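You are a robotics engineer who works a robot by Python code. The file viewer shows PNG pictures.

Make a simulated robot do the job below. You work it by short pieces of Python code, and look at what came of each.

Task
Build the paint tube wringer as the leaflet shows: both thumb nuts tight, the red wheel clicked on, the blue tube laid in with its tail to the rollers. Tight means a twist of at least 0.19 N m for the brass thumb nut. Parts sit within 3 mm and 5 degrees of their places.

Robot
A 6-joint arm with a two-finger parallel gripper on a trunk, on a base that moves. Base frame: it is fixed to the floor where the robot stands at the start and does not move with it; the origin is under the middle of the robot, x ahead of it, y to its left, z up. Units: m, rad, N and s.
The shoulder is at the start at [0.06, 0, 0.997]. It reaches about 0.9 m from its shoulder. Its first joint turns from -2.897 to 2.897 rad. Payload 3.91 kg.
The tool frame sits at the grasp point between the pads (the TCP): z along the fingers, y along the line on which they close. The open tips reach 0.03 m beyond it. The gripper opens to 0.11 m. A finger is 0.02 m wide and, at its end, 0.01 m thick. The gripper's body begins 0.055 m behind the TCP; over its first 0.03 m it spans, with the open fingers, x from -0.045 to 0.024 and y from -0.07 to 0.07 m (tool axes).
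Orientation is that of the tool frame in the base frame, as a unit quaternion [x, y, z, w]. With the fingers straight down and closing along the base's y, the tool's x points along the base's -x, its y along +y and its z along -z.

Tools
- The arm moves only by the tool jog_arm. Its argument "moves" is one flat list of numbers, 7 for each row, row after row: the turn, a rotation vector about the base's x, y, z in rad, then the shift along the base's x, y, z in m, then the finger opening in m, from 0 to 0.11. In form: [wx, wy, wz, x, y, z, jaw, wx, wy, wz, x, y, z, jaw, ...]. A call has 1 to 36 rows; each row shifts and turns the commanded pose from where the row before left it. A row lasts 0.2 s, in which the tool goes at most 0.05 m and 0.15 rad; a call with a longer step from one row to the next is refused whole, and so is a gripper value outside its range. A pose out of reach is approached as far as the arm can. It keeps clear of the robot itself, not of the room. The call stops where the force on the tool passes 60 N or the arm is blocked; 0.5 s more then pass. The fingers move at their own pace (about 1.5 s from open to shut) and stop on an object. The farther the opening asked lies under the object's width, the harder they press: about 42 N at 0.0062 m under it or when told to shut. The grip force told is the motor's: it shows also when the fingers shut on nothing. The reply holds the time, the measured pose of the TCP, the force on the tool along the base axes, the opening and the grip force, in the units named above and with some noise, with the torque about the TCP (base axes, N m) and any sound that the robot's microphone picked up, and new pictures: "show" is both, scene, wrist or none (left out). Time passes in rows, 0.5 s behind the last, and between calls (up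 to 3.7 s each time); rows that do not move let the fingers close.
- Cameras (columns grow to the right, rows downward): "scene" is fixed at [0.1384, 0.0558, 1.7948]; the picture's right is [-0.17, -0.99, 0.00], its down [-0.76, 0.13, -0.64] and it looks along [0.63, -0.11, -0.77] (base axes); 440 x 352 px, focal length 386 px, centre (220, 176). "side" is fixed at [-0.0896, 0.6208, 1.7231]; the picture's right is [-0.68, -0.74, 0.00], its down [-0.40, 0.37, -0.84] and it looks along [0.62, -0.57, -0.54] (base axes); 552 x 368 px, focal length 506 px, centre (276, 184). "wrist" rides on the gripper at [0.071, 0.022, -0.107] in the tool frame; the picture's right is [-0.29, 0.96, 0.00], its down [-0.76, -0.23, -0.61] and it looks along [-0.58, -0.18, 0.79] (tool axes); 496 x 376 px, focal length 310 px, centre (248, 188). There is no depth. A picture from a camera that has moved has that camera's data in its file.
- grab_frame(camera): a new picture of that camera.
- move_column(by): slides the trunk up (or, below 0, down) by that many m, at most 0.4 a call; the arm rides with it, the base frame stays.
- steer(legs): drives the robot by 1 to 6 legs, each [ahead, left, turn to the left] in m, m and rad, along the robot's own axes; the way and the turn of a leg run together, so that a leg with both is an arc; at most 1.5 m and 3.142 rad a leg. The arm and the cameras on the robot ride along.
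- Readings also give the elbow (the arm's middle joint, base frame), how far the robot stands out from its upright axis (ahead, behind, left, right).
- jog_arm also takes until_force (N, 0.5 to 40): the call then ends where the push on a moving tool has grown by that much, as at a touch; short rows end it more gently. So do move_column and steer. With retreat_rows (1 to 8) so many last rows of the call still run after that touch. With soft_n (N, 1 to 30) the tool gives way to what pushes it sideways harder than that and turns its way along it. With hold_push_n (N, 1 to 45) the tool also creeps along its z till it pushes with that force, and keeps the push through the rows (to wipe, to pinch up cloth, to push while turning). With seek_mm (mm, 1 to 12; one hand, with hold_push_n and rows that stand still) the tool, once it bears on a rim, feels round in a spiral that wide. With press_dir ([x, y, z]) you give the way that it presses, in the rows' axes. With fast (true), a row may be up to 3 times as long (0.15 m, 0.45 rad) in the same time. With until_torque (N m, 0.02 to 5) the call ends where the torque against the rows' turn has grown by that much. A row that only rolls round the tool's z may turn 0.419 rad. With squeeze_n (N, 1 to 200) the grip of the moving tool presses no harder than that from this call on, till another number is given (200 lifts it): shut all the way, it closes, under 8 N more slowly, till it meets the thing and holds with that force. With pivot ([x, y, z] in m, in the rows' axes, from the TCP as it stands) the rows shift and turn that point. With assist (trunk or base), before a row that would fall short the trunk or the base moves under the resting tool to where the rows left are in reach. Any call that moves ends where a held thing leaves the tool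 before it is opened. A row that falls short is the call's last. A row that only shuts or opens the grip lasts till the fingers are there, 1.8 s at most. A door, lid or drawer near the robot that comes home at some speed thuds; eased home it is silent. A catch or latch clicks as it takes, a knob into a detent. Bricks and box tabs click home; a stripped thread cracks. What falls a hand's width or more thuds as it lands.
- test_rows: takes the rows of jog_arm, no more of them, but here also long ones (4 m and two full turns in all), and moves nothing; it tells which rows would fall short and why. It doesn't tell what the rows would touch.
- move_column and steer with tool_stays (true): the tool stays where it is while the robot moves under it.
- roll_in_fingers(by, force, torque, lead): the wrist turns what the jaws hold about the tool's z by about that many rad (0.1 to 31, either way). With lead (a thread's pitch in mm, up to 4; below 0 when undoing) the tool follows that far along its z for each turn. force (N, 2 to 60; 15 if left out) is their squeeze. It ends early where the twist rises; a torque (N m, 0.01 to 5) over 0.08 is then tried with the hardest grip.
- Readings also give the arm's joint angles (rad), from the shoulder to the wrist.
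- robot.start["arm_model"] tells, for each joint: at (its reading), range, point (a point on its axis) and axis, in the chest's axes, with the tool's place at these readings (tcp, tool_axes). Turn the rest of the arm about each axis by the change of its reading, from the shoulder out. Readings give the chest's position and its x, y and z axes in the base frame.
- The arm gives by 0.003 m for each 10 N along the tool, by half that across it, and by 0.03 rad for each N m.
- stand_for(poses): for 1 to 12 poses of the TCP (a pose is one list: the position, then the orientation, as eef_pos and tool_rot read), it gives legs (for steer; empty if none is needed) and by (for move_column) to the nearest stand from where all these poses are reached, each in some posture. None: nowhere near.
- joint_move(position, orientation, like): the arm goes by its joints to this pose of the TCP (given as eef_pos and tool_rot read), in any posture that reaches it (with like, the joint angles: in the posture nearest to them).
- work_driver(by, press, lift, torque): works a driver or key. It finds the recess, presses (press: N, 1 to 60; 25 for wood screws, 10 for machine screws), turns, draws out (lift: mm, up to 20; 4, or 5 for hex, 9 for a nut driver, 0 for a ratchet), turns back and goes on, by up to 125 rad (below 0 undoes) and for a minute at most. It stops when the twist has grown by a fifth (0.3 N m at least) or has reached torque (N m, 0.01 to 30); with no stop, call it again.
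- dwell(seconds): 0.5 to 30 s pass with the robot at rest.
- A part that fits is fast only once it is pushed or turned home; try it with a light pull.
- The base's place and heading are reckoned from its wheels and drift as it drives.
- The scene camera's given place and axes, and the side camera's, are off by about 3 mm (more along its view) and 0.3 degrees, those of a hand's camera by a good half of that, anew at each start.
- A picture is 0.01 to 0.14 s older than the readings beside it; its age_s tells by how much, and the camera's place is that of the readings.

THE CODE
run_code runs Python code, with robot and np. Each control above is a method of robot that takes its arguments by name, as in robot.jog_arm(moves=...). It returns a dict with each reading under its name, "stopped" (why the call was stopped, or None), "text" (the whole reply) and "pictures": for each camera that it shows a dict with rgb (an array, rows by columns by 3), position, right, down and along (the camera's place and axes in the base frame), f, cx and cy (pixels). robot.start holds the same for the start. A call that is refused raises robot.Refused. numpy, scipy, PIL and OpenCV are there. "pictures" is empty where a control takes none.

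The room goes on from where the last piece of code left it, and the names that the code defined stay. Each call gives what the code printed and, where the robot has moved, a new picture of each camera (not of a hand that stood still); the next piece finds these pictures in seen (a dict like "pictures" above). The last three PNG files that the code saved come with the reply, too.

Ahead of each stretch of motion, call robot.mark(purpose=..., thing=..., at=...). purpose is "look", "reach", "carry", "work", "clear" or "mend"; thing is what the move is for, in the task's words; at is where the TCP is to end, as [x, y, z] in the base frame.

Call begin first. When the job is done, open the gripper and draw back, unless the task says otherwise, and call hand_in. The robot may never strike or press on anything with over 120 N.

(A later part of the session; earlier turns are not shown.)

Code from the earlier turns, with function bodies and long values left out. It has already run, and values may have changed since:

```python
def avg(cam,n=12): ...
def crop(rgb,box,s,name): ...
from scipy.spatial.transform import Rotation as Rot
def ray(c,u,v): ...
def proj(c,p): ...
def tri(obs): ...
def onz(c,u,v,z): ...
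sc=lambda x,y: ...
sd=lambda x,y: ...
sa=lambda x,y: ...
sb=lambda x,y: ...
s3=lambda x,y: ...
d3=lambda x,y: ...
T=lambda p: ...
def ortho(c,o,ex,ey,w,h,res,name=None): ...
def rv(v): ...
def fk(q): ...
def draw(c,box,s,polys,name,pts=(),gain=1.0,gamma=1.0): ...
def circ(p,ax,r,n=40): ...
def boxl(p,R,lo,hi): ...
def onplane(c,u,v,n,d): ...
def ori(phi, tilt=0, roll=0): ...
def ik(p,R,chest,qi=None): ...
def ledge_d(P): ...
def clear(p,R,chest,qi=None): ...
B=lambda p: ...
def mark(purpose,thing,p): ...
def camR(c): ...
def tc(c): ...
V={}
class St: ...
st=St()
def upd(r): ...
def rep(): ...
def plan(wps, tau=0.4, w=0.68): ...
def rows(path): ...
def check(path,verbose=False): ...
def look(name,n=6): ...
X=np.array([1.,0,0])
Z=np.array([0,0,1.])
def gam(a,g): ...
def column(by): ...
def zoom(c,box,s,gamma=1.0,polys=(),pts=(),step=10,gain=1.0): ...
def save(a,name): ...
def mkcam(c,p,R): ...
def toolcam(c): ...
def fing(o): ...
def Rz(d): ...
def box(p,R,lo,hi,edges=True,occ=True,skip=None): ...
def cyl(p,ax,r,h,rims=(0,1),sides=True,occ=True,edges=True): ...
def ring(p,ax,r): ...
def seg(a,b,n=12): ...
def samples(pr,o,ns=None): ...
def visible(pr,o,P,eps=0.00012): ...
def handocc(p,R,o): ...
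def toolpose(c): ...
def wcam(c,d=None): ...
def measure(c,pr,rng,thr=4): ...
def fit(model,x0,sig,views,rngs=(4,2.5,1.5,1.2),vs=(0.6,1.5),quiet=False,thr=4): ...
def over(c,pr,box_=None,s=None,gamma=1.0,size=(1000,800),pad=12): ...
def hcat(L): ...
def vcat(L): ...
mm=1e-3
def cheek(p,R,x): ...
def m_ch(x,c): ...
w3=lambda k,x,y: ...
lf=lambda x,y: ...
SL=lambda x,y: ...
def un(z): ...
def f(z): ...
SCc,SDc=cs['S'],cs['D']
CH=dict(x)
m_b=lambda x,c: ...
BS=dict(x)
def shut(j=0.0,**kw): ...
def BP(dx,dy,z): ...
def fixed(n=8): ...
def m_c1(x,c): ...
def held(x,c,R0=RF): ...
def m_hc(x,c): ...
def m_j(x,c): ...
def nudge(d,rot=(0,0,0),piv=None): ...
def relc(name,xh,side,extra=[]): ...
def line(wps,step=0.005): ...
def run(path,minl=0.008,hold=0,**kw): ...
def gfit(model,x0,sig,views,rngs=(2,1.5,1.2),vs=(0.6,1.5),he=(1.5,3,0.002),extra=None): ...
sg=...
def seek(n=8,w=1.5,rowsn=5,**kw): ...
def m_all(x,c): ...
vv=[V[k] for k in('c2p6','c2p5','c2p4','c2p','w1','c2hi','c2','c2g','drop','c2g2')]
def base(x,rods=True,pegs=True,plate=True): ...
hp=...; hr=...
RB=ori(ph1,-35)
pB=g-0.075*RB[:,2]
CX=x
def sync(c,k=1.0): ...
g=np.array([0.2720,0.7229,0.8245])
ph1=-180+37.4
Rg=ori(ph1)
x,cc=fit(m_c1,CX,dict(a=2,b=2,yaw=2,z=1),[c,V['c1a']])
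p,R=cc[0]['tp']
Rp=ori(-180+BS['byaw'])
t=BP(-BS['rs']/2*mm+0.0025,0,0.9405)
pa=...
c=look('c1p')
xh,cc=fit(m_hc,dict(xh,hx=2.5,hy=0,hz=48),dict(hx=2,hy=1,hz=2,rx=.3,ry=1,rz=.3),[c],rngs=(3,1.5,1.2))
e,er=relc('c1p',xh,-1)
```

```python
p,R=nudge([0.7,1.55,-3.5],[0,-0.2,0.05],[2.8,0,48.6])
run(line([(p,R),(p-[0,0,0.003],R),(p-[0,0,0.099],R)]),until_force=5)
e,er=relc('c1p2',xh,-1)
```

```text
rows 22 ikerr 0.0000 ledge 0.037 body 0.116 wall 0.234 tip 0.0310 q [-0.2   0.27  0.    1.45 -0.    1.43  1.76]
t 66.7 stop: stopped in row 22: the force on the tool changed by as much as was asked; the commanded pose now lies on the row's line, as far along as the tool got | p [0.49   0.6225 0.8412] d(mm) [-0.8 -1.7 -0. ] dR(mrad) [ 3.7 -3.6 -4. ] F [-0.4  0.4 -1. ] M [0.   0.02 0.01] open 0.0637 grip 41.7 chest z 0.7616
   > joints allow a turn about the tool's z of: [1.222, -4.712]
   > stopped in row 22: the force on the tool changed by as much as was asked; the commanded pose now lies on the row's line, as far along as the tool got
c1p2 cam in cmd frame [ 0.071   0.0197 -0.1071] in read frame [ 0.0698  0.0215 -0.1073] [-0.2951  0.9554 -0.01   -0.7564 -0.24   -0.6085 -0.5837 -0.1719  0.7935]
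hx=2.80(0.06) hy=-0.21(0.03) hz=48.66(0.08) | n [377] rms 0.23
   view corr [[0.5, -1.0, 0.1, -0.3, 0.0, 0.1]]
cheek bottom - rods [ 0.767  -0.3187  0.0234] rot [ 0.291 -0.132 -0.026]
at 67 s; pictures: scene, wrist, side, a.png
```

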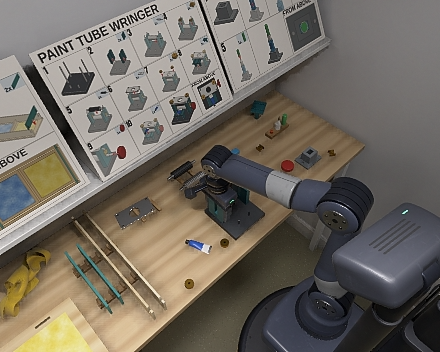

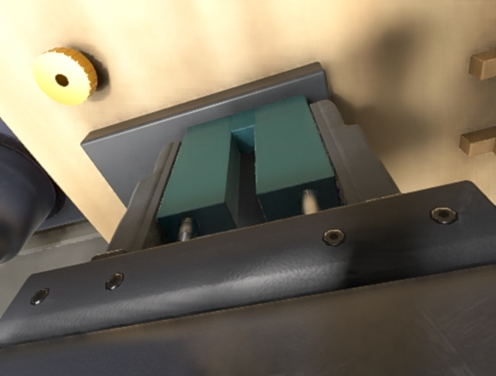

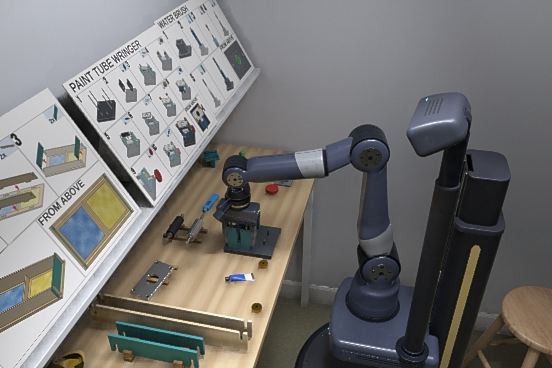

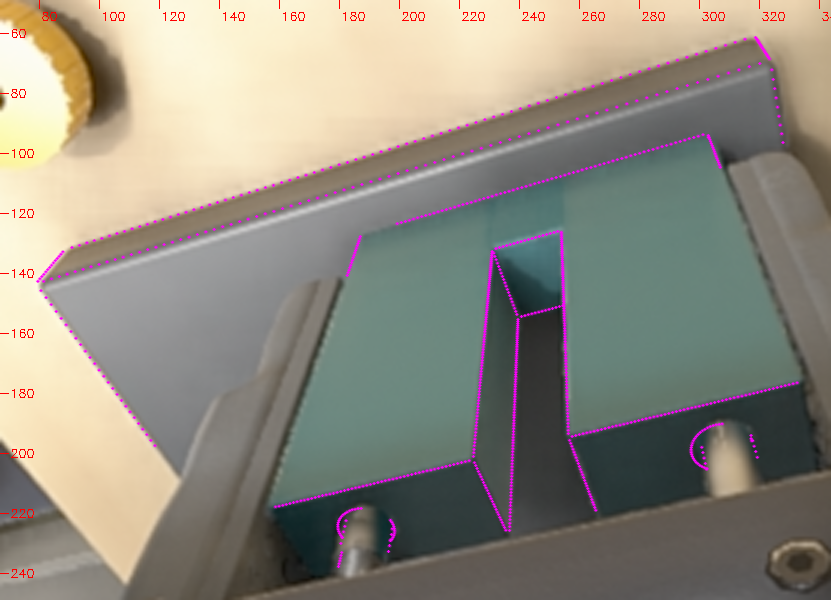

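```python
def roller(p,ax,x,k):
    ax=np.array(ax,float);L=x[k+'L']*mm;r=x[k+'r']*mm;jr=x['jr']*mm;jl=x[k+'jl']*mm;jl2=x[k+'jl2']*mm
    o=[cyl(p-ax*L/2,ax,r,L),cyl(p-ax*(L/2+jl),ax,jr,jl,rims=(0,)),cyl(p+ax*L/2,ax,jr,jl2,rims=(1,))]
    if k=='s': o.append(cyl(p+ax*(L/2+jl2),ax,x['er']*mm,x['el']*mm,rims=(1,)))
    return o
def m_r(x,c): return sum([roller(np.array([x[k+'a'],x[k+'b'],x[k+'z']])*mm,Rz(x[k+'yaw'])[:,0],x,k) for k in 'sk'],[])+([dict(g,edges=False) for g in cheek(*held(xh,c),xh)] if c.get('held') else [])
RO=dict(sa=529,sb=775,sz=802,syaw=-0.5,sL=76,sr=14,sjl=21,sjl2=31,er=3.5,el=14,jr=5,ka=529,kb=837,kz=802,kyaw=-0.5,kL=76,kr=14,kjl=21,kjl2=21)
vs_=[wcam(V[k]) for k in('c1p','w1','c1a','c2p5')]+[SCc,SDc]
ov=[over(c,m_r(RO,c),size=(490,600),gamma=0.8) for c in vs_];save(vcat([hcat(ov[:3]),hcat(ov[3:])]),'a.png')
```

```text
at 67 s; pictures: a.png
```

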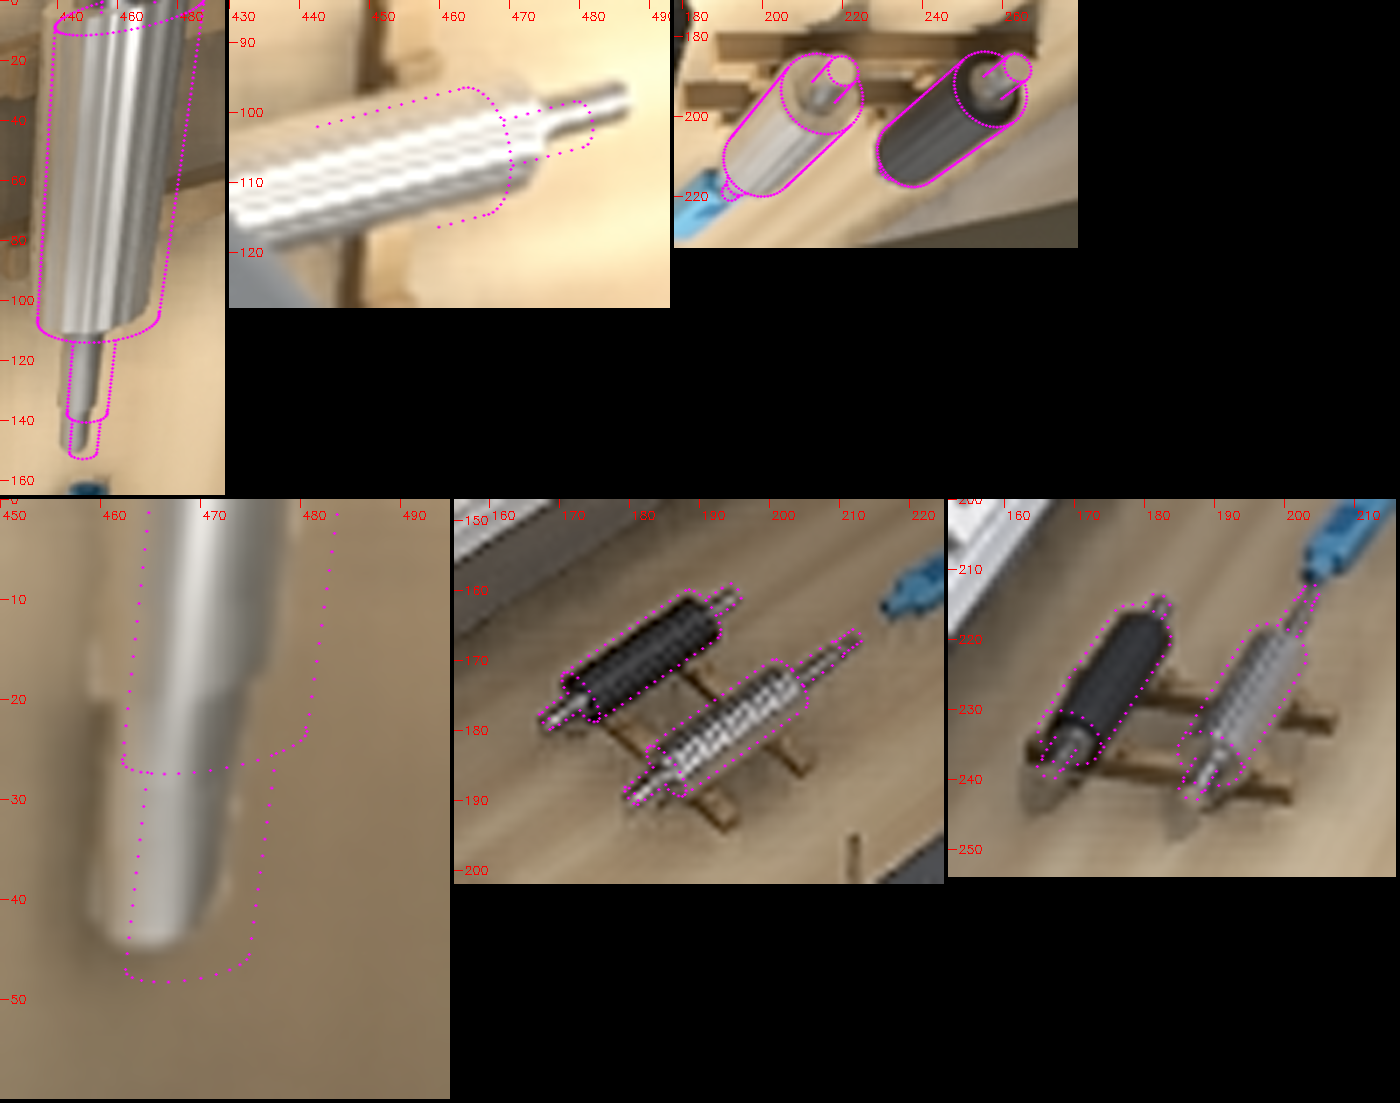

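```python
RO.update(sa=526.5,sb=774.5,sz=800,sL=80,sr=13,sjl=21,sjl2=28,er=4,el=17,ka=527.5,kb=836.5,kz=800,kL=80,kr=13,kjl=21,kjl2=21)
sg={k:1.5 for k in RO};sg.update(jr=.3,er=.3,sr=.7,kr=.7,syaw=.5,kyaw=.5)
x,cc=fit(m_r,RO,sg,[V[k] for k in('c1p','w1','c1a','c2p5')]+[SCc,SDc],rngs=(2.5,2,1.5,1.2));RO=x
ov=[over(c,m_r(RO,c),size=(490,700),gamma=0.8) for c in cc];save(vcat([hcat(ov[:3]),hcat(ov[3:])]),'a.png')
save(hcat([zoom(cc[0],(390,0,496,170),6),zoom(cc[1],(405,70,496,160),8)]),'b.png')
```

```text
sa=524.54(0.45) sb=772.02(0.43) sz=802.34(0.54) syaw=-0.59(0.10) sL=77.73(0.35) sr=13.95(0.05) sjl=21.24(0.41) sjl2=29.61(0.35) er=3.69(0.08) el=15.65(0.27) jr=4.89(0.07) ka=526.76(0.79) kb=834.96(0.57) kz=801.88(0.59) kyaw=-0.07(0.24) kL=77.01(0.73) kr=13.48(0.11) kjl=22.47(0.63) kjl2=20.62(1.02) | n [128, 38, 238, 34, 85, 70] rms 0.23
   view corr [[0.4, 0.2, -0.1, 0.0, -0.4, 0.2], [0.3, 0.4, 0.1, 0.8, -0.6, -0.9], [-0.4, 0.3, -0.7, -0.4, 0.9, 0.3], [0.2, -0.2, 0.0, -0.1, -0.2, -0.2], [-1.4, -1.3, 1.3, 0.2, -0.1, -0.4], [-2.5, -0.3, 0.9, 1.0, 0.2, -1.1]]
at 67 s; pictures: a.png, b.png
```

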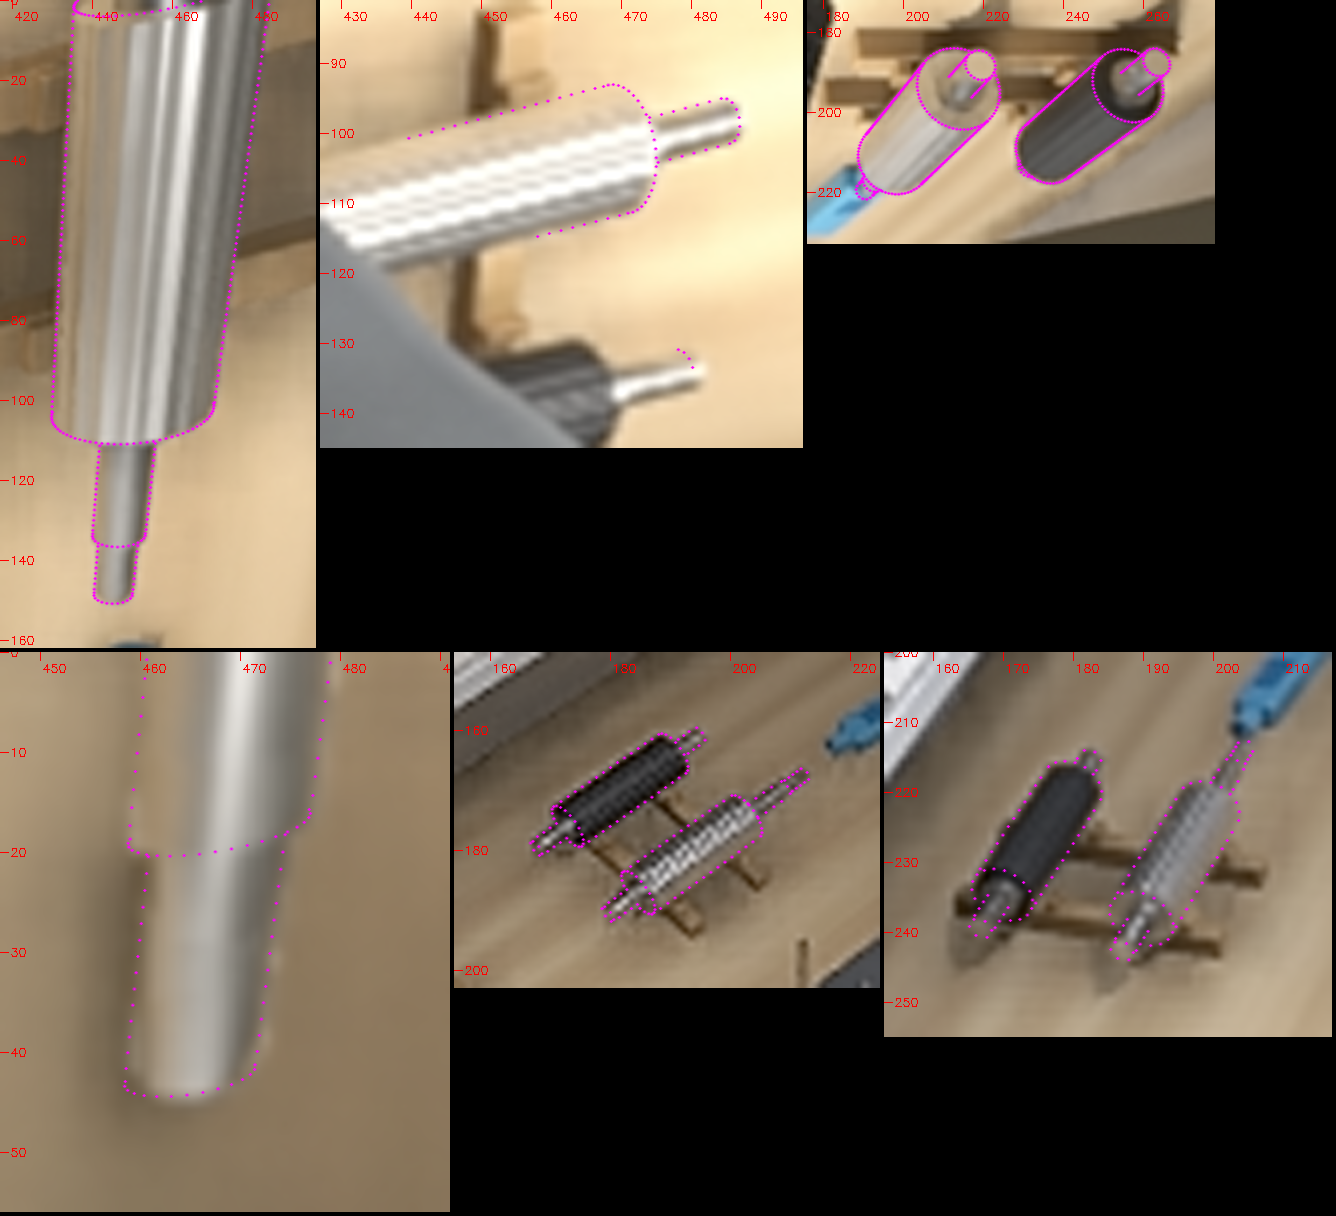

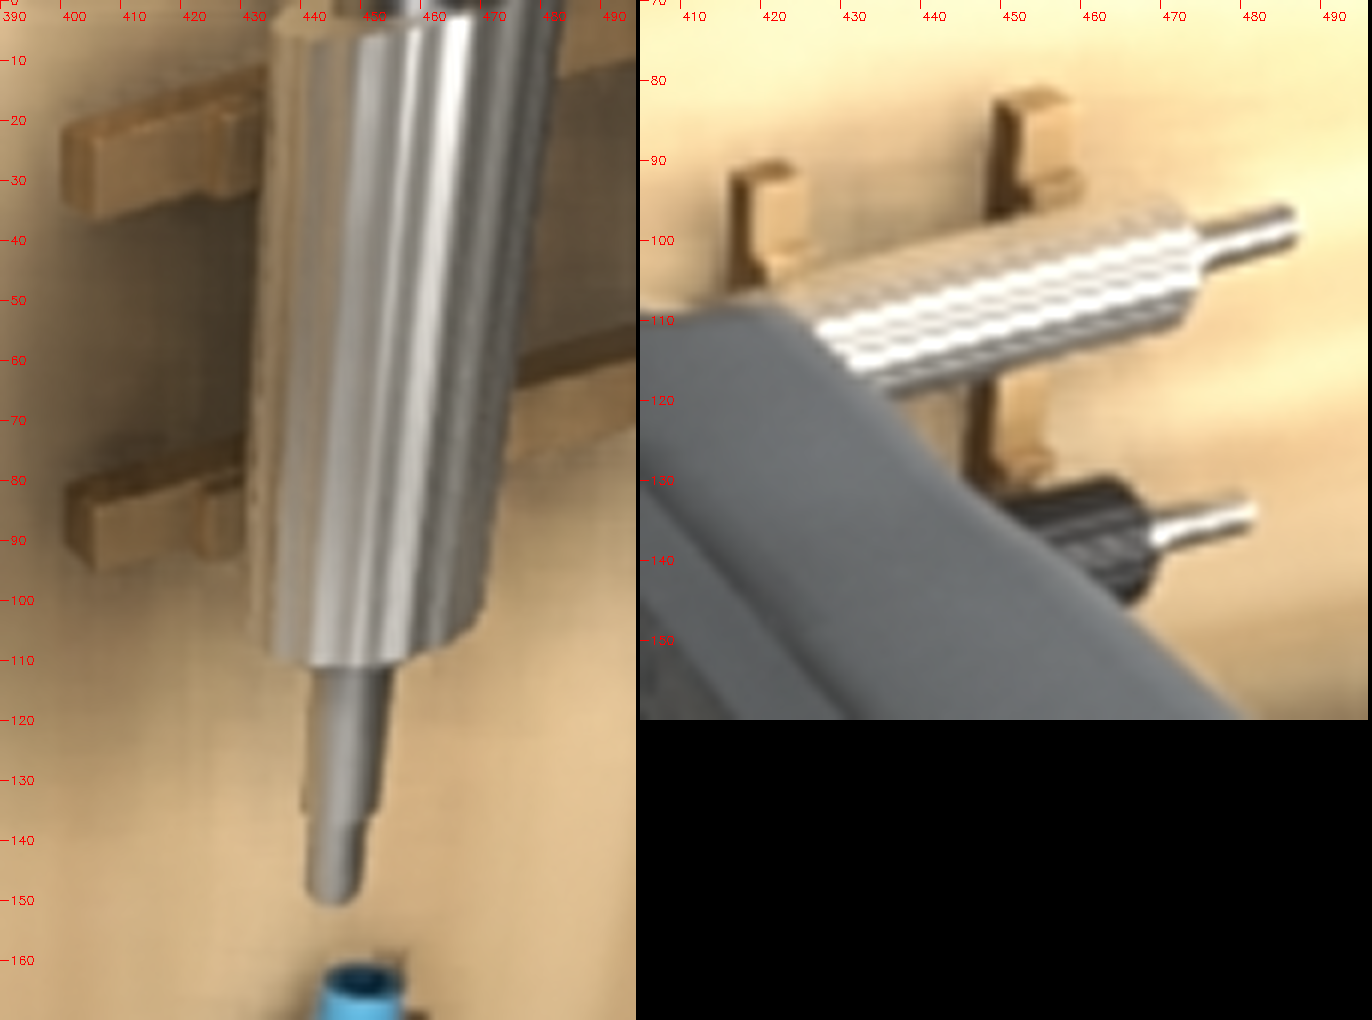

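```python
def sdf(P,g):
    if g['k']=='box':
        q=(P-g['p'])@g['R'];d=np.maximum(g['lo']-q,q-g['hi'])
    else:
        a=P-g['p'];z=a@g['ax'];d=np.c_[np.linalg.norm(a-z[:,None]*g['ax'],axis=1)-g['r'],np.maximum(-z,z-g['h'])]
    return np.linalg.norm(np.maximum(d,0),axis=1)+np.minimum(d.max(1),0)
def boxpts(lo,hi,s=0.004):
    ax=[np.linspace(l,h,max(2,int(np.ceil((h-l)/s))+1)) for l,h in zip(lo,hi)];G=np.stack(np.meshgrid(*ax),-1).reshape(-1,3)
    return G[((G==lo)|(G==hi)).any(1)]
BODY=np.vstack([boxpts([-.024,-.058,-.1],[.024,.058,-.055]),boxpts([-.045,-.025,-.1],[-.024,.025,-.055])]+[circ(np.array([0,0,z]),[0,0,1],0.037,40) for z in np.arange(-.2,-.09,.006)]+[np.array([0.078,0.024,-0.116])+0.02*v/np.linalg.norm(v) for v in np.random.RandomState(0).randn(300,3)])
def fingpts(o):
    F=np.vstack([boxpts([-.01,0,.011],[.01,.01,.03],.003),boxpts([-.01,0,-.055],[.01,.017,.011],.003)])+[0,o/2,0]
    return np.vstack([F,F*[1,-1,1]])
I3=np.eye(3);O3=np.zeros(3)
OBS={'base':base(BS),'cheeks':[g for s in(-1,1) for g in cheek(BP(s*.05,0,BS['bz']*mm),Rz(BS['byaw']),dict(CH,t=14,w=64))],
 'steel':roller(np.array([RO['sa'],RO['sb'],RO['sz']])*mm,X,RO,'s'),'black':roller(np.array([RO['ka'],RO['kb'],RO['kz']])*mm,X,RO,'k'),
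 'rack':[box(O3,I3,[a-.005,.738,.777],[a+.005,.87,.792]) for a in(.498,.546)],'slat':[box(O3,I3,[.15,.51,.777],[.198,.905,.84])],
 'holder':[box(O3,I3,[.846,.546,.777],[.926,.607,.786]),box(O3,I3,[.862,.556,.777],[.908,.598,.825])],'brush':[box(O3,I3,[.866,.73,.777],[.972,.767,.79]),box(O3,I3,[.908,.736,.777],[.968,.76,.84])],'barrel':[box(O3,I3,[.636,.76,.777],[.742,.795,.796])]}
def obsd(path,opening=None,heldpts=None,skip=()):
    res={}
    for i,(p,R,j) in enumerate(path):
        parts={'body':BODY,'fing':fingpts(j if opening is None else opening)}
        if heldpts is not None: parts['held']=heldpts
        for pn,Pl in parts.items():
            P=Pl@R.T+p
            for k,gs in OBS.items():
                if k in skip: continue
                d=min(sdf(P,g).min() for g in gs if g['occ'])
                if d<res.get((pn,k),(1,))[0]: res[(pn,k)]=(d,i)
    print({f'{a}-{b}':(round(d*1e3,1),i) for (a,b),(d,i) in ((k,(float(v[0]),v[1])) for k,v in res.items()) if d<0.015})
    return min(v[0] for v in res.values())
c=wcam(V['c1p2']);sync(c,0.5)
def rp(a,b,z,th,dz=0.018,yaw=-0.55):
    R=ori(180+yaw,0,-th);return np.array([a,b,z])-dz*R[:,2],R
mark('clear','second teal side cheek',st.cp+[0,0,0.09])
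shut(0.078)
pa=plan([(st.cp+[0,0,0.095],None,None,0.12),(*rp(0.51,0.68,0.915,20),0.06,0.15),(*rp(0.5245,0.745,0.875,30),0.046,0.15),(*rp(0.5245,0.765,0.845,30),0.046,0.1)])
d=obsd(pa);o=check(pa)
assert d>0.004
mark('reach','steel roller',[0.5245,0.772,0.82])
run(pa,minl=0.012)
c=look('sa')
x,cc=fit(m_r,RO,sg,[V[k] for k in('sa','c1p','w1','c1a','c2p5')],rngs=(3,2,1.5,1.2));RO=x
save(over(cc[0],m_r(RO,cc[0]),gamma=0.8,pad=40),'a.png')
```

```text
sync [-0.2267 -0.9466  0.5697] [ 6.6008 -2.9583 -4.4581]
t 67.9 stop: None | p [0.4907 0.6228 0.8411] d(mm) [-0.1 -0.9 -0.4] dR(mrad) [ 0.4 -2.1 -1.8] F [-0.1 -0.4 -0.2] M [-0.03 -0.02  0.01] open 0.0779 grip 0.1 chest z 0.7617
   > mean force: [0.08, -0.05, 0.04]
   > joints allow a turn about the tool's z of: [1.222, -4.712]
{'fing-base': (12.9, 0), 'fing-cheeks': (5.8, 0)}
rows 13 ikerr 0.0000 ledge 0.031 body 0.096 wall 0.139 tip 0.0404 q [-0.11  0.34  0.    1.38 -0.06  0.91  1.7 ]
rows 13 ikerr 0.0000 ledge 0.031 body 0.096 wall 0.139 tip 0.0404 q [-0.11  0.34  0.    1.38 -0.06  0.91  1.7 ]
t 70.8 stop: None | p [0.524  0.7558 0.86  ] d(mm) [-0.4 -0.2 -0.6] dR(mrad) [-2.  -5.6  4.5] F [0.7 0.3 0.5] M [0.01 0.   0.  ] open 0.0473 grip 0.2 chest z 0.7617
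   > joints allow a turn about the tool's z of: [1.222, -4.712]
sa cam in cmd frame [ 0.0697  0.0202 -0.1059] in read frame [ 0.069   0.021  -0.1065] [-0.2859  0.9583 -0.0006 -0.7596 -0.2269 -0.6095 -0.5843 -0.1738  0.7928]
sa=524.59(0.37) sb=771.92(0.36) sz=803.20(0.47) syaw=-0.56(0.07) sL=76.03(0.22) sr=13.95(0.04) sjl=21.82(0.11) sjl2=30.20(0.25) er=3.61(0.07) el=15.26(0.28) jr=4.78(0.04) ka=525.59(0.52) kb=834.29(0.46) kz=803.15(0.51) kyaw=-0.31(0.15) kL=76.51(0.76) kr=13.67(0.06) kjl=22.42(0.59) kjl2=20.26(1.17) | n [335, 134, 37, 238, 35] rms 0.22
   view corr [[-0.0, -0.9, -0.7, -0.5, 0.7, -0.2], [0.0, 0.3, 0.1, 0.4, -0.4, 0.4], [0.3, 0.5, 0.1, 1.2, -0.6, -1.1], [-0.3, 0.1, 0.1, 0.2, 0.2, 0.0], [0.1, 0.1, 0.1, 0.2, -0.1, -0.1]]
at 71 s; pictures: scene, wrist, side, a.png
```

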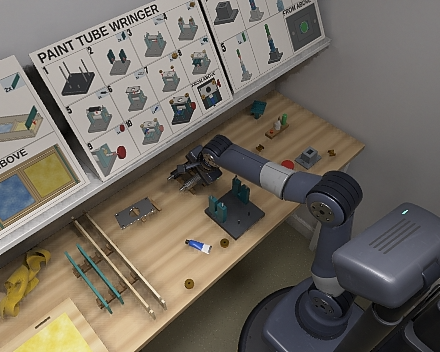

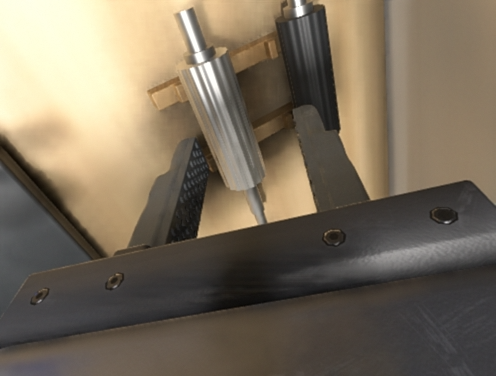

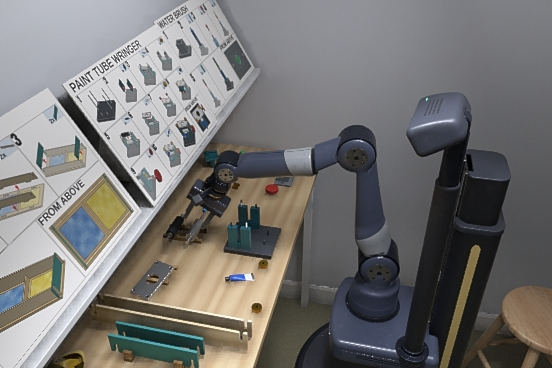

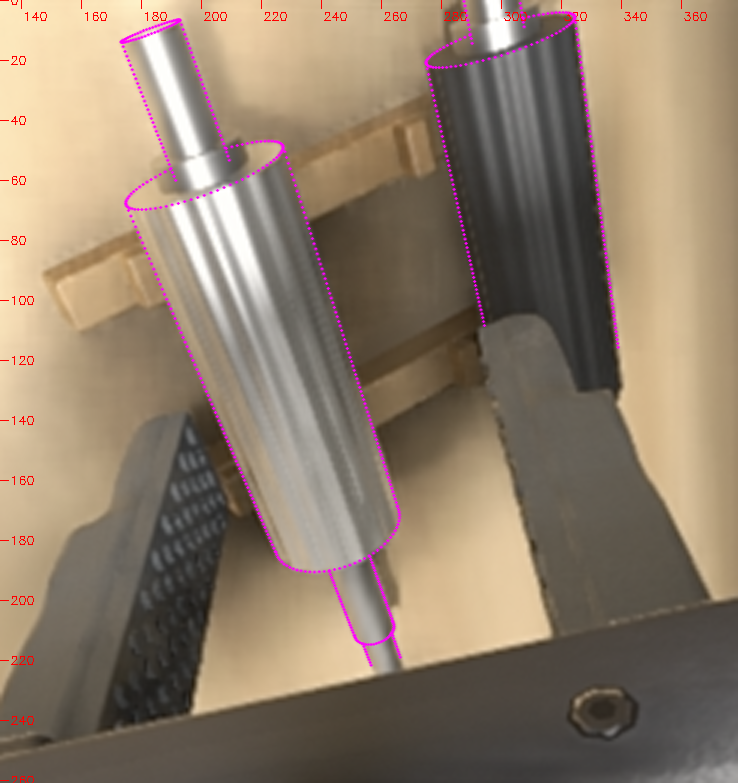

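```python
def roller(p,ax,x,k):
    ax=np.array(ax,float);L=x[k+'L']*mm;r=x[k+'r']*mm;jr=x['jr']*mm;jl=x[k+'jl']*mm;jl2=x[k+'jl2']*mm;cl=x['cl']*mm
    o=[cyl(p-ax*L/2,ax,r,L),cyl(p-ax*(L/2+jl),ax,jr,jl-cl,rims=(0,)),cyl(p+ax*(L/2+cl),ax,jr,jl2-cl,rims=(1,)),cyl(p-ax*(L/2+cl),ax,x['cr']*mm,cl,rims=(0,)),cyl(p+ax*L/2,ax,x['cr']*mm,cl,rims=(1,))]
    if k=='s': o.append(cyl(p+ax*(L/2+jl2),ax,x['er']*mm,x['el']*mm,rims=(1,)))
    return o
RO.update(cl=4,cr=7.7);sg.update(cl=1,cr=.5);sgR=sg
x,cc=fit(m_r,RO,sg,[V[k] for k in('sa','c1p','w1','c1a','c2p5')],rngs=(2,1.5,1.2));RO=x
save(over(cc[0],m_r(RO,cc[0]),(160,0,340,80),8,gamma=0.8),'b.png')
sync(cc[0],0.6)
a_,b_,z_=RO['sa']*mm+0.001,RO['sb']*mm,RO['sz']*mm
pa=plan([(*rp(a_,b_-0.002,z_+0.012,20),None,0.1),(*rp(a_,b_,z_+0.002,10),None,0.05),(*rp(a_,b_,z_,0),None,0.05)],w=0.5)
d=obsd(pa);assert d>0.003
run(pa,minl=0.012)
c=look('sg')
x,cc=fit(m_r,RO,{},[c],rngs=(4,2,1.5,1.2),vs=(1,1.5))
p,R=cc[0]['tp'];e=R.T@(np.array([x['sa'],x['sb'],x['sz']])*mm-p);print('roller in tool',e,Rot.from_matrix(R@ori(-180+x['syaw']).T).as_rotvec())
save(over(cc[0],m_r(RO,cc[0]),gamma=0.8,pad=40),'a.png')
assert np.abs(e[:2]).max()<0.003
shut(0.0)
```

```text
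sa=524.45(0.37) sb=771.78(0.36) sz=803.51(0.47) syaw=-0.57(0.07) sL=75.85(0.21) sr=13.93(0.04) sjl=21.86(0.11) sjl2=30.23(0.24) er=3.60(0.07) el=15.27(0.27) jr=4.78(0.04) ka=525.12(0.51) kb=833.86(0.46) kz=803.65(0.50) kyaw=-0.26(0.14) kL=76.02(0.74) kr=13.62(0.05) kjl=22.70(0.62) kjl2=20.00(1.14) cl=4.25(0.07) cr=7.99(0.08) | n [387, 141, 42, 268, 35] rms 0.22
   view corr [[-0.1, -0.9, -0.7, -0.6, 0.8, -0.2], [0.0, 0.3, 0.2, 0.4, -0.4, 0.3], [0.2, 0.5, 0.2, 1.2, -0.3, -0.9], [-0.2, 0.1, 0.2, 0.4, -0.0, -0.1], [0.1, 0.1, 0.1, 0.2, -0.1, -0.0]]
sync [ 0.5722 -1.0302 -1.0575] [-1.661  -3.5181  3.9937]
{'fing-steel': (6.4, 2), 'fing-black': (11.2, 7), 'fing-rack': (5.2, 7)}
rows 8 ikerr 0.0000 ledge 0.020 body 0.086 wall 0.086 tip 0.0121 q [-0.08  0.67  0.    0.93  0.    1.54  1.65]
t 72.7 stop: None | p [0.5254 0.7722 0.8217] d(mm) [-0.1  0.4  0.2] dR(mrad) [-0.9  1.8 -5.6] F [-0.3 -0.3 -0.3] M [0.01 0.01 0.  ] open 0.0473 grip 0.0 chest z 0.7617
   > joints allow a turn about the tool's z of: [1.222, -4.538]
sg cam in cmd frame [ 0.0698  0.0222 -0.1066] in read frame [ 0.0701  0.0213 -0.1063] [-0.2939  0.9558  0.0001 -0.7613 -0.234  -0.6047 -0.578  -0.1777  0.7965]
 | n [339] rms 0.25
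   view corr [[0.3, 0.1, -0.5, 1.4, 1.1, -0.1]]
roller in tool [ 0.0016 -0.0012  0.0177] [ 0.0015  0.0046 -0.0044]
t 73.7 stop: None | p [0.5237 0.7724 0.821 ] d(mm) [-1.8  0.6 -0.5] dR(mrad) [-0.9  1.8 -5.6] F [0.1 0.1 2.7] M [ 0.02  0.02 -0.03] open 0.0269 grip 42.2 chest z 0.7617
   > mean force: [0.09, 0.1, 0.29]
   > joints allow a turn about the tool's z of: [1.222, -4.538]
at 74 s; pictures: scene, wrist, side, b.png, a.png
```

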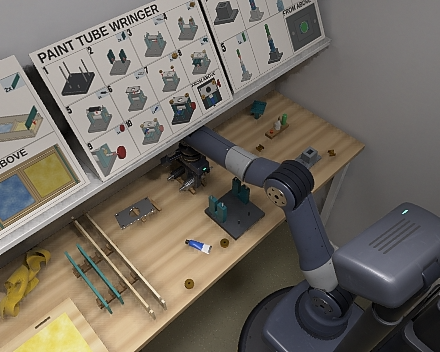

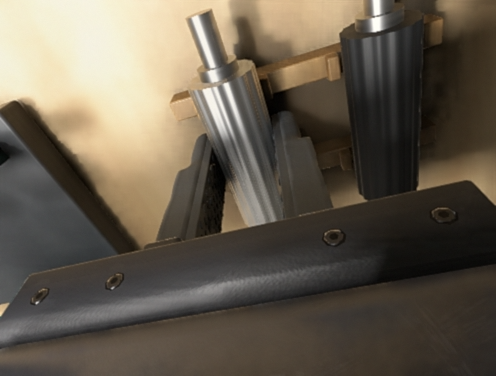

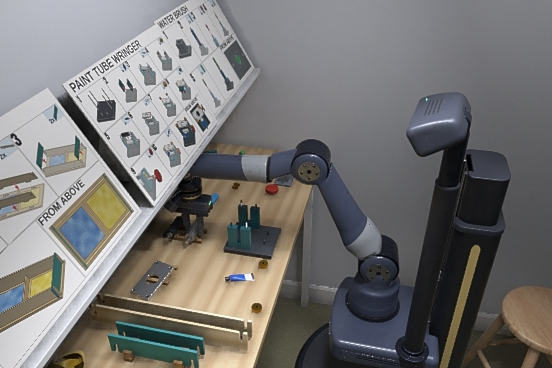

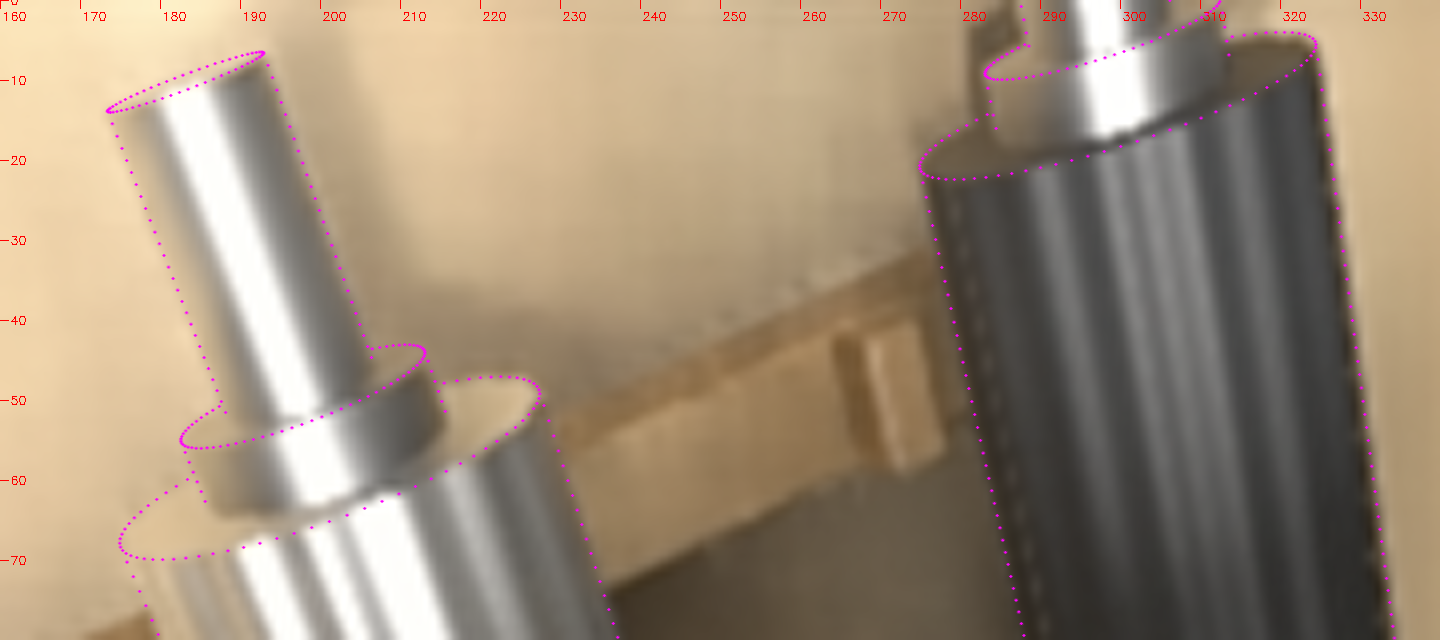

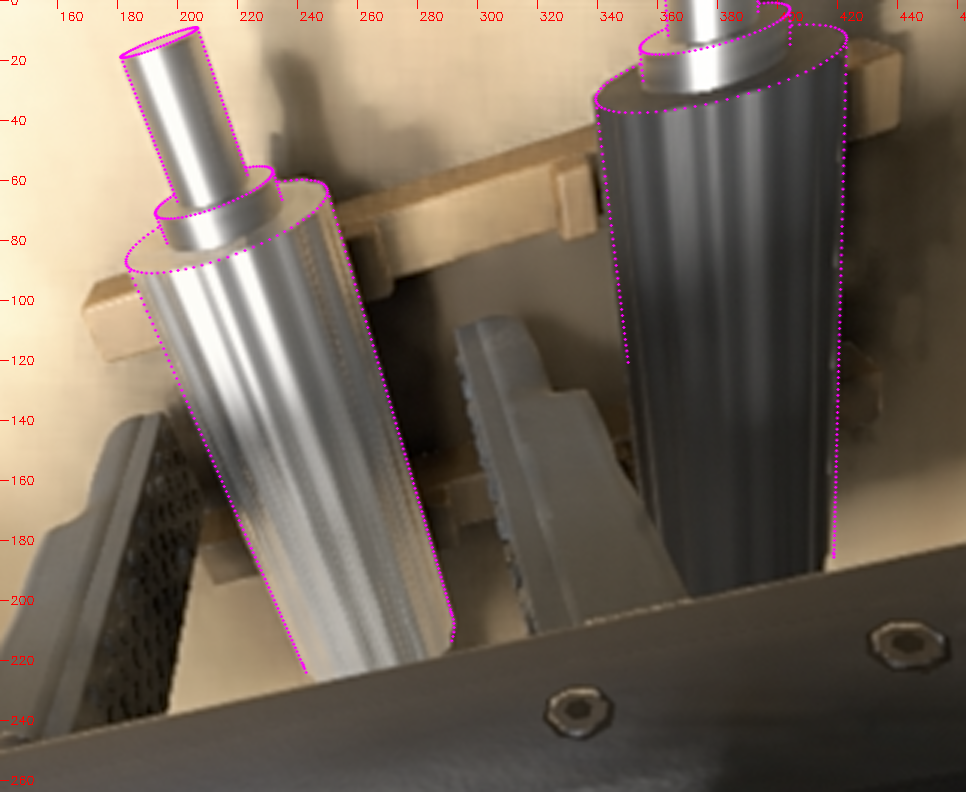

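```python
sync(cc[0],0.6)
def cylpts(gs): return np.vstack([circ(g['p']+g['ax']*h,g['ax'],g['r'],17) for g in gs for h in np.linspace(0,g['h'],max(2,int(g['h']/0.003)))])
hp_=cylpts(roller(np.array([0.0016,0,0.0177]),-X,RO,'s'))
t=BP(0.0016,0,0.878)
pa=plan([(*rp(a_,b_,z_+0.007,5),None,0.03),(*rp(a_,b_-0.003,z_+0.02,22),None,0.08),(*rp(a_+0.004,0.74,0.87,28),None,0.12),(*rp(t[0],0.68,0.906,15),None,0.12),(*rp(t[0],t[1],0.906,0),None,0.1),(*rp(*t,0),None,0.05)],w=0.5)
OBS.pop('steel')
d=obsd(pa[2:],0.028,hp_);assert d>0.003
mark('carry','steel roller',BP(0.0016,0,0.836))
run(pa,minl=0.01,hold=2)
def m_fr(x,c):
    return base(x)+sum([cheek(BP(s*x['rs']/2*mm+x[k+'x']*mm,x[k+'y']*mm,x['bz']*mm),Rz(x['byaw']+x[k+'r']),x) for s,k in((-1,'L'),(1,'R'))],[])
def m_hr(k): 
    def m(x,c):
        p,R=held(x,c);return roller(p,-R[:,0],x,k)+m_fr(x,c)
    return m
FR=dict(CH);FR.update(BS);FR.update(RO);FR.update(Lx=0.4,Ly=-.3,Lr=0,Rx=0.3,Ry=-.1,Rr=-1.4,sz=CH['sz'])
c=look('sp')
x,cc=fit(m_hr('s'),dict(FR,hx=1.6,hy=0,hz=17.7,rx=0,ry=0,rz=0),dict(hx=1,hy=.3,hz=1,ry=1,rz=.3,Lx=.4,Ly=.4,Lr=.5,Rx=.4,Ry=.4,Rr=.5),[c],rngs=(3,2,1.5,1.2))
ph,Rh=held(x,cc[0]);print('roller - centre',(ph-BP(0,0,x['bz']*mm))*1e3,'axis',-Rh[:,0],np.degrees(np.arctan2(-Rh[1,0],-Rh[0,0])))
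save(over(cc[0],m_hr('s')(x,cc[0]),(60,0,400,240),4,gamma=0.7),'a.png')
```

```text
sync [ 0.671   1.1118 -0.2986] [ 1.5026  4.6031 -4.7102]
{'fing-rack': (8.2, 0), 'held-base': (11.7, 9), 'held-cheeks': (5.2, 14), 'held-rack': (7.9, 0)}
rows 17 ikerr 0.0000 ledge 0.015 body 0.092 wall 0.087 tip 0.0156 q [-0.07  0.22  0.    1.33  0.    1.59  1.64]
t 77.6 stop: None | p [0.5386 0.6211 0.8951] d(mm) [-0.6 -1.1 -0.9] dR(mrad) [-1.7 -5.4  1.6] F [-1.   0.4 -2.3] M [ 0.03  0.02 -0.02] open 0.0269 grip 41.9 chest z 0.7617
   > mean force: [0.41, 0.2, -1.67]
   > joints allow a turn about the tool's z of: [1.222, -4.538]
sp cam in cmd frame [ 0.0726  0.0209 -0.1058] in read frame [ 0.0714  0.022  -0.1071] [-0.2886  0.9575  0.0008 -0.7565 -0.2275 -0.6131 -0.5869 -0.1776  0.7899]
Lx=0.32(0.07) Ly=-0.47(0.10) Lr=-0.15(0.08) Rx=0.13(0.23) Ry=0.23(0.20) Rr=-1.48(0.46) hx=1.32(0.05) hy=0.14(0.07) hz=17.48(0.28) ry=0.70(0.22) rz=-0.08(0.08) | n [619] rms 0.25
   view corr [[-0.0, -0.0, -0.4, 0.7, -0.2, 0.2]]
roller - centre [-0.3848 -0.3786 84.6004] axis [ 0.9998 -0.0091  0.0176] -0.521389310446488
at 78 s; pictures: scene, wrist, side, a.png
```

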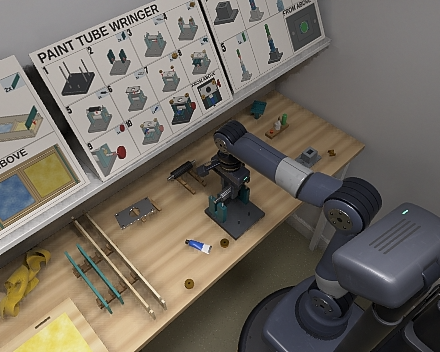

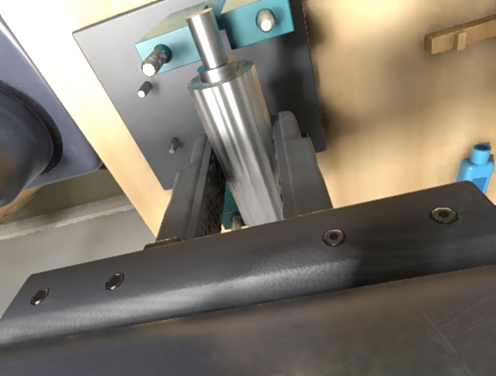

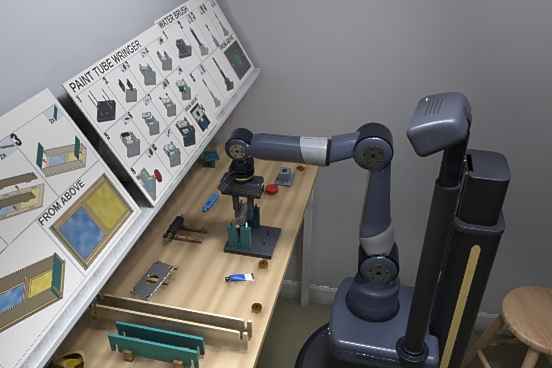

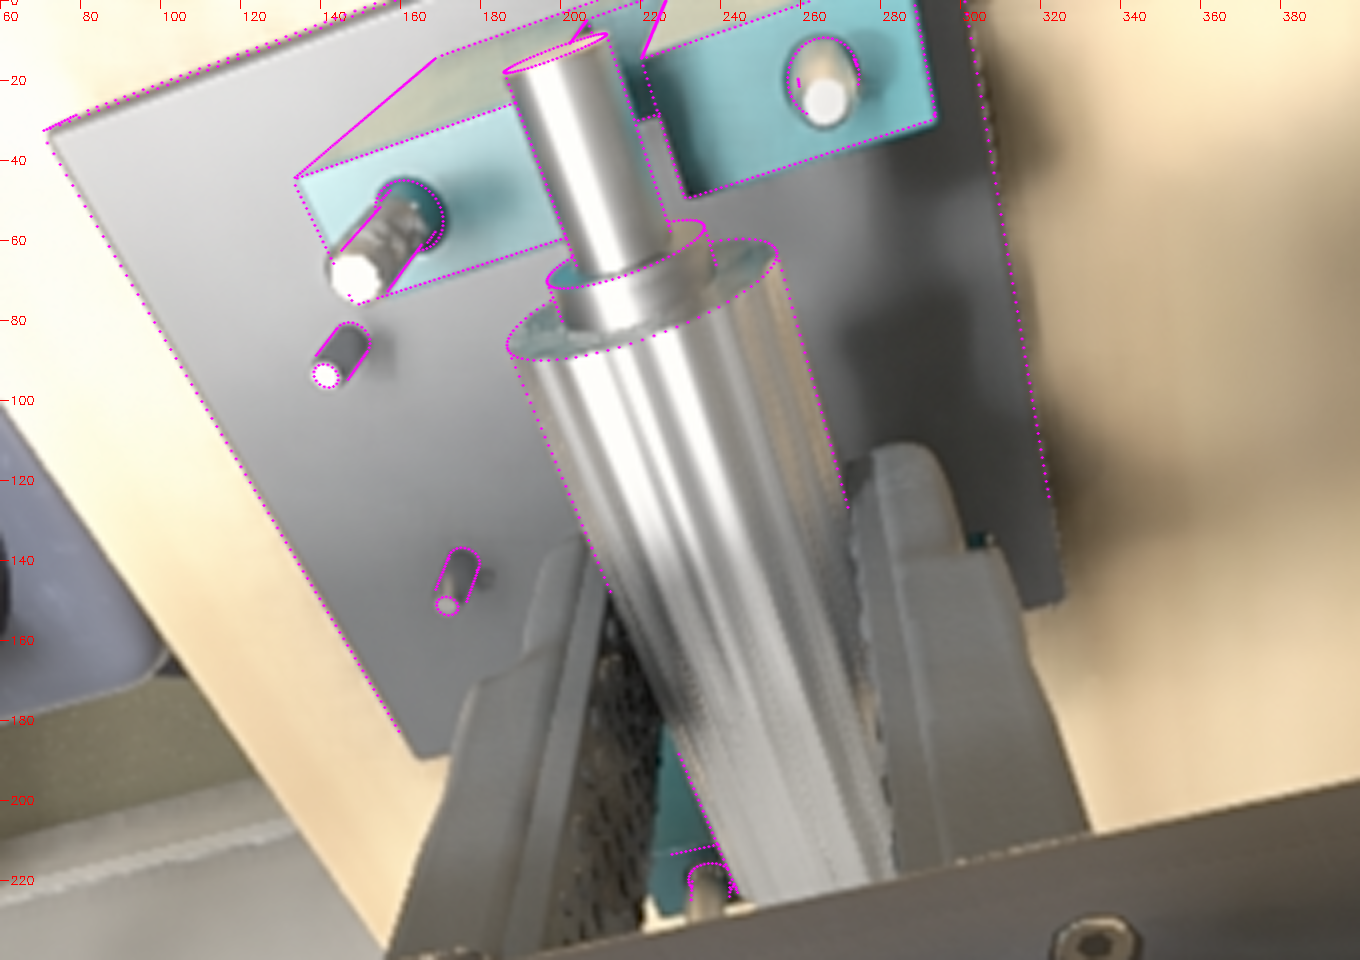

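```python
xs=x
p,R=nudge([0.7,0.15,-2],[0,0.4,0.05],[1.3,0,17.5])
run(line([(p,R),(p-[0,0,0.003],R),(p-[0,0,0.060],R)]),until_force=5)
c=look('sp2')
x,cc=fit(m_hr('s'),xs,dict(hx=.3,hy=.1,hz=.3,ry=.5,rz=.1,Lx=.4,Ly=.4,Lr=.5),[c],rngs=(3,2,1.5,1.2))
ph,Rh=held(x,cc[0]);print('roller - centre',(ph-BP(0,0,x['bz']*mm))*1e3,'axis',-Rh[:,0],np.degrees(np.arctan2(-Rh[1,0],-Rh[0,0])))
save(over(cc[0],m_hr('s')(x,cc[0]),(0,0,400,240),3,gamma=0.7),'a.png')
```

```text
rows 14 ikerr 0.0000 ledge 0.052 body 0.112 wall 0.235 tip 0.0269 q [-0.07  0.25  0.    1.48  0.01  1.41  1.63]
t 78.9 stop: stopped in row 4: the force on the tool changed by as much as was asked; the commanded pose now lies on the row's line, as far along as the tool got | p [0.5394 0.622  0.8891] d(mm) [-0.7 -0.3 -0. ] dR(mrad) [-3.7  0.1  0.7] F [-0.7  0.2 -1.7] M [-0.01 -0.01  0.02] open 0.0272 grip 42.1 chest z 0.7616
   > joints allow a turn about the tool's z of: [1.222, -4.538]
   > stopped in row 4: the force on the tool changed by as much as was asked; the commanded pose now lies on the row's line, as far along as the tool got
sp2 cam in cmd frame [ 0.072   0.0218 -0.106 ] in read frame [ 0.0713  0.0218 -0.1061] [-0.289   0.9573  0.0037 -0.7606 -0.2273 -0.6082 -0.5813 -0.1786  0.7938]
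Lx=0.15(0.07) Ly=-0.37(0.11) Lr=-0.06(0.08) hx=1.30(0.05) hy=0.13(0.05) hz=17.46(0.19) ry=1.06(0.18) rz=-0.02(0.06) | n [633] rms 0.26
   view corr [[0.3, -0.5, -0.3, -0.0, -2.1, 1.1]]
roller - centre [ 0.4595  0.006  78.1366] axis [ 0.9999 -0.0067  0.0125] -0.38514052744478827
at 79 s; pictures: scene, wrist, side, a.png
```

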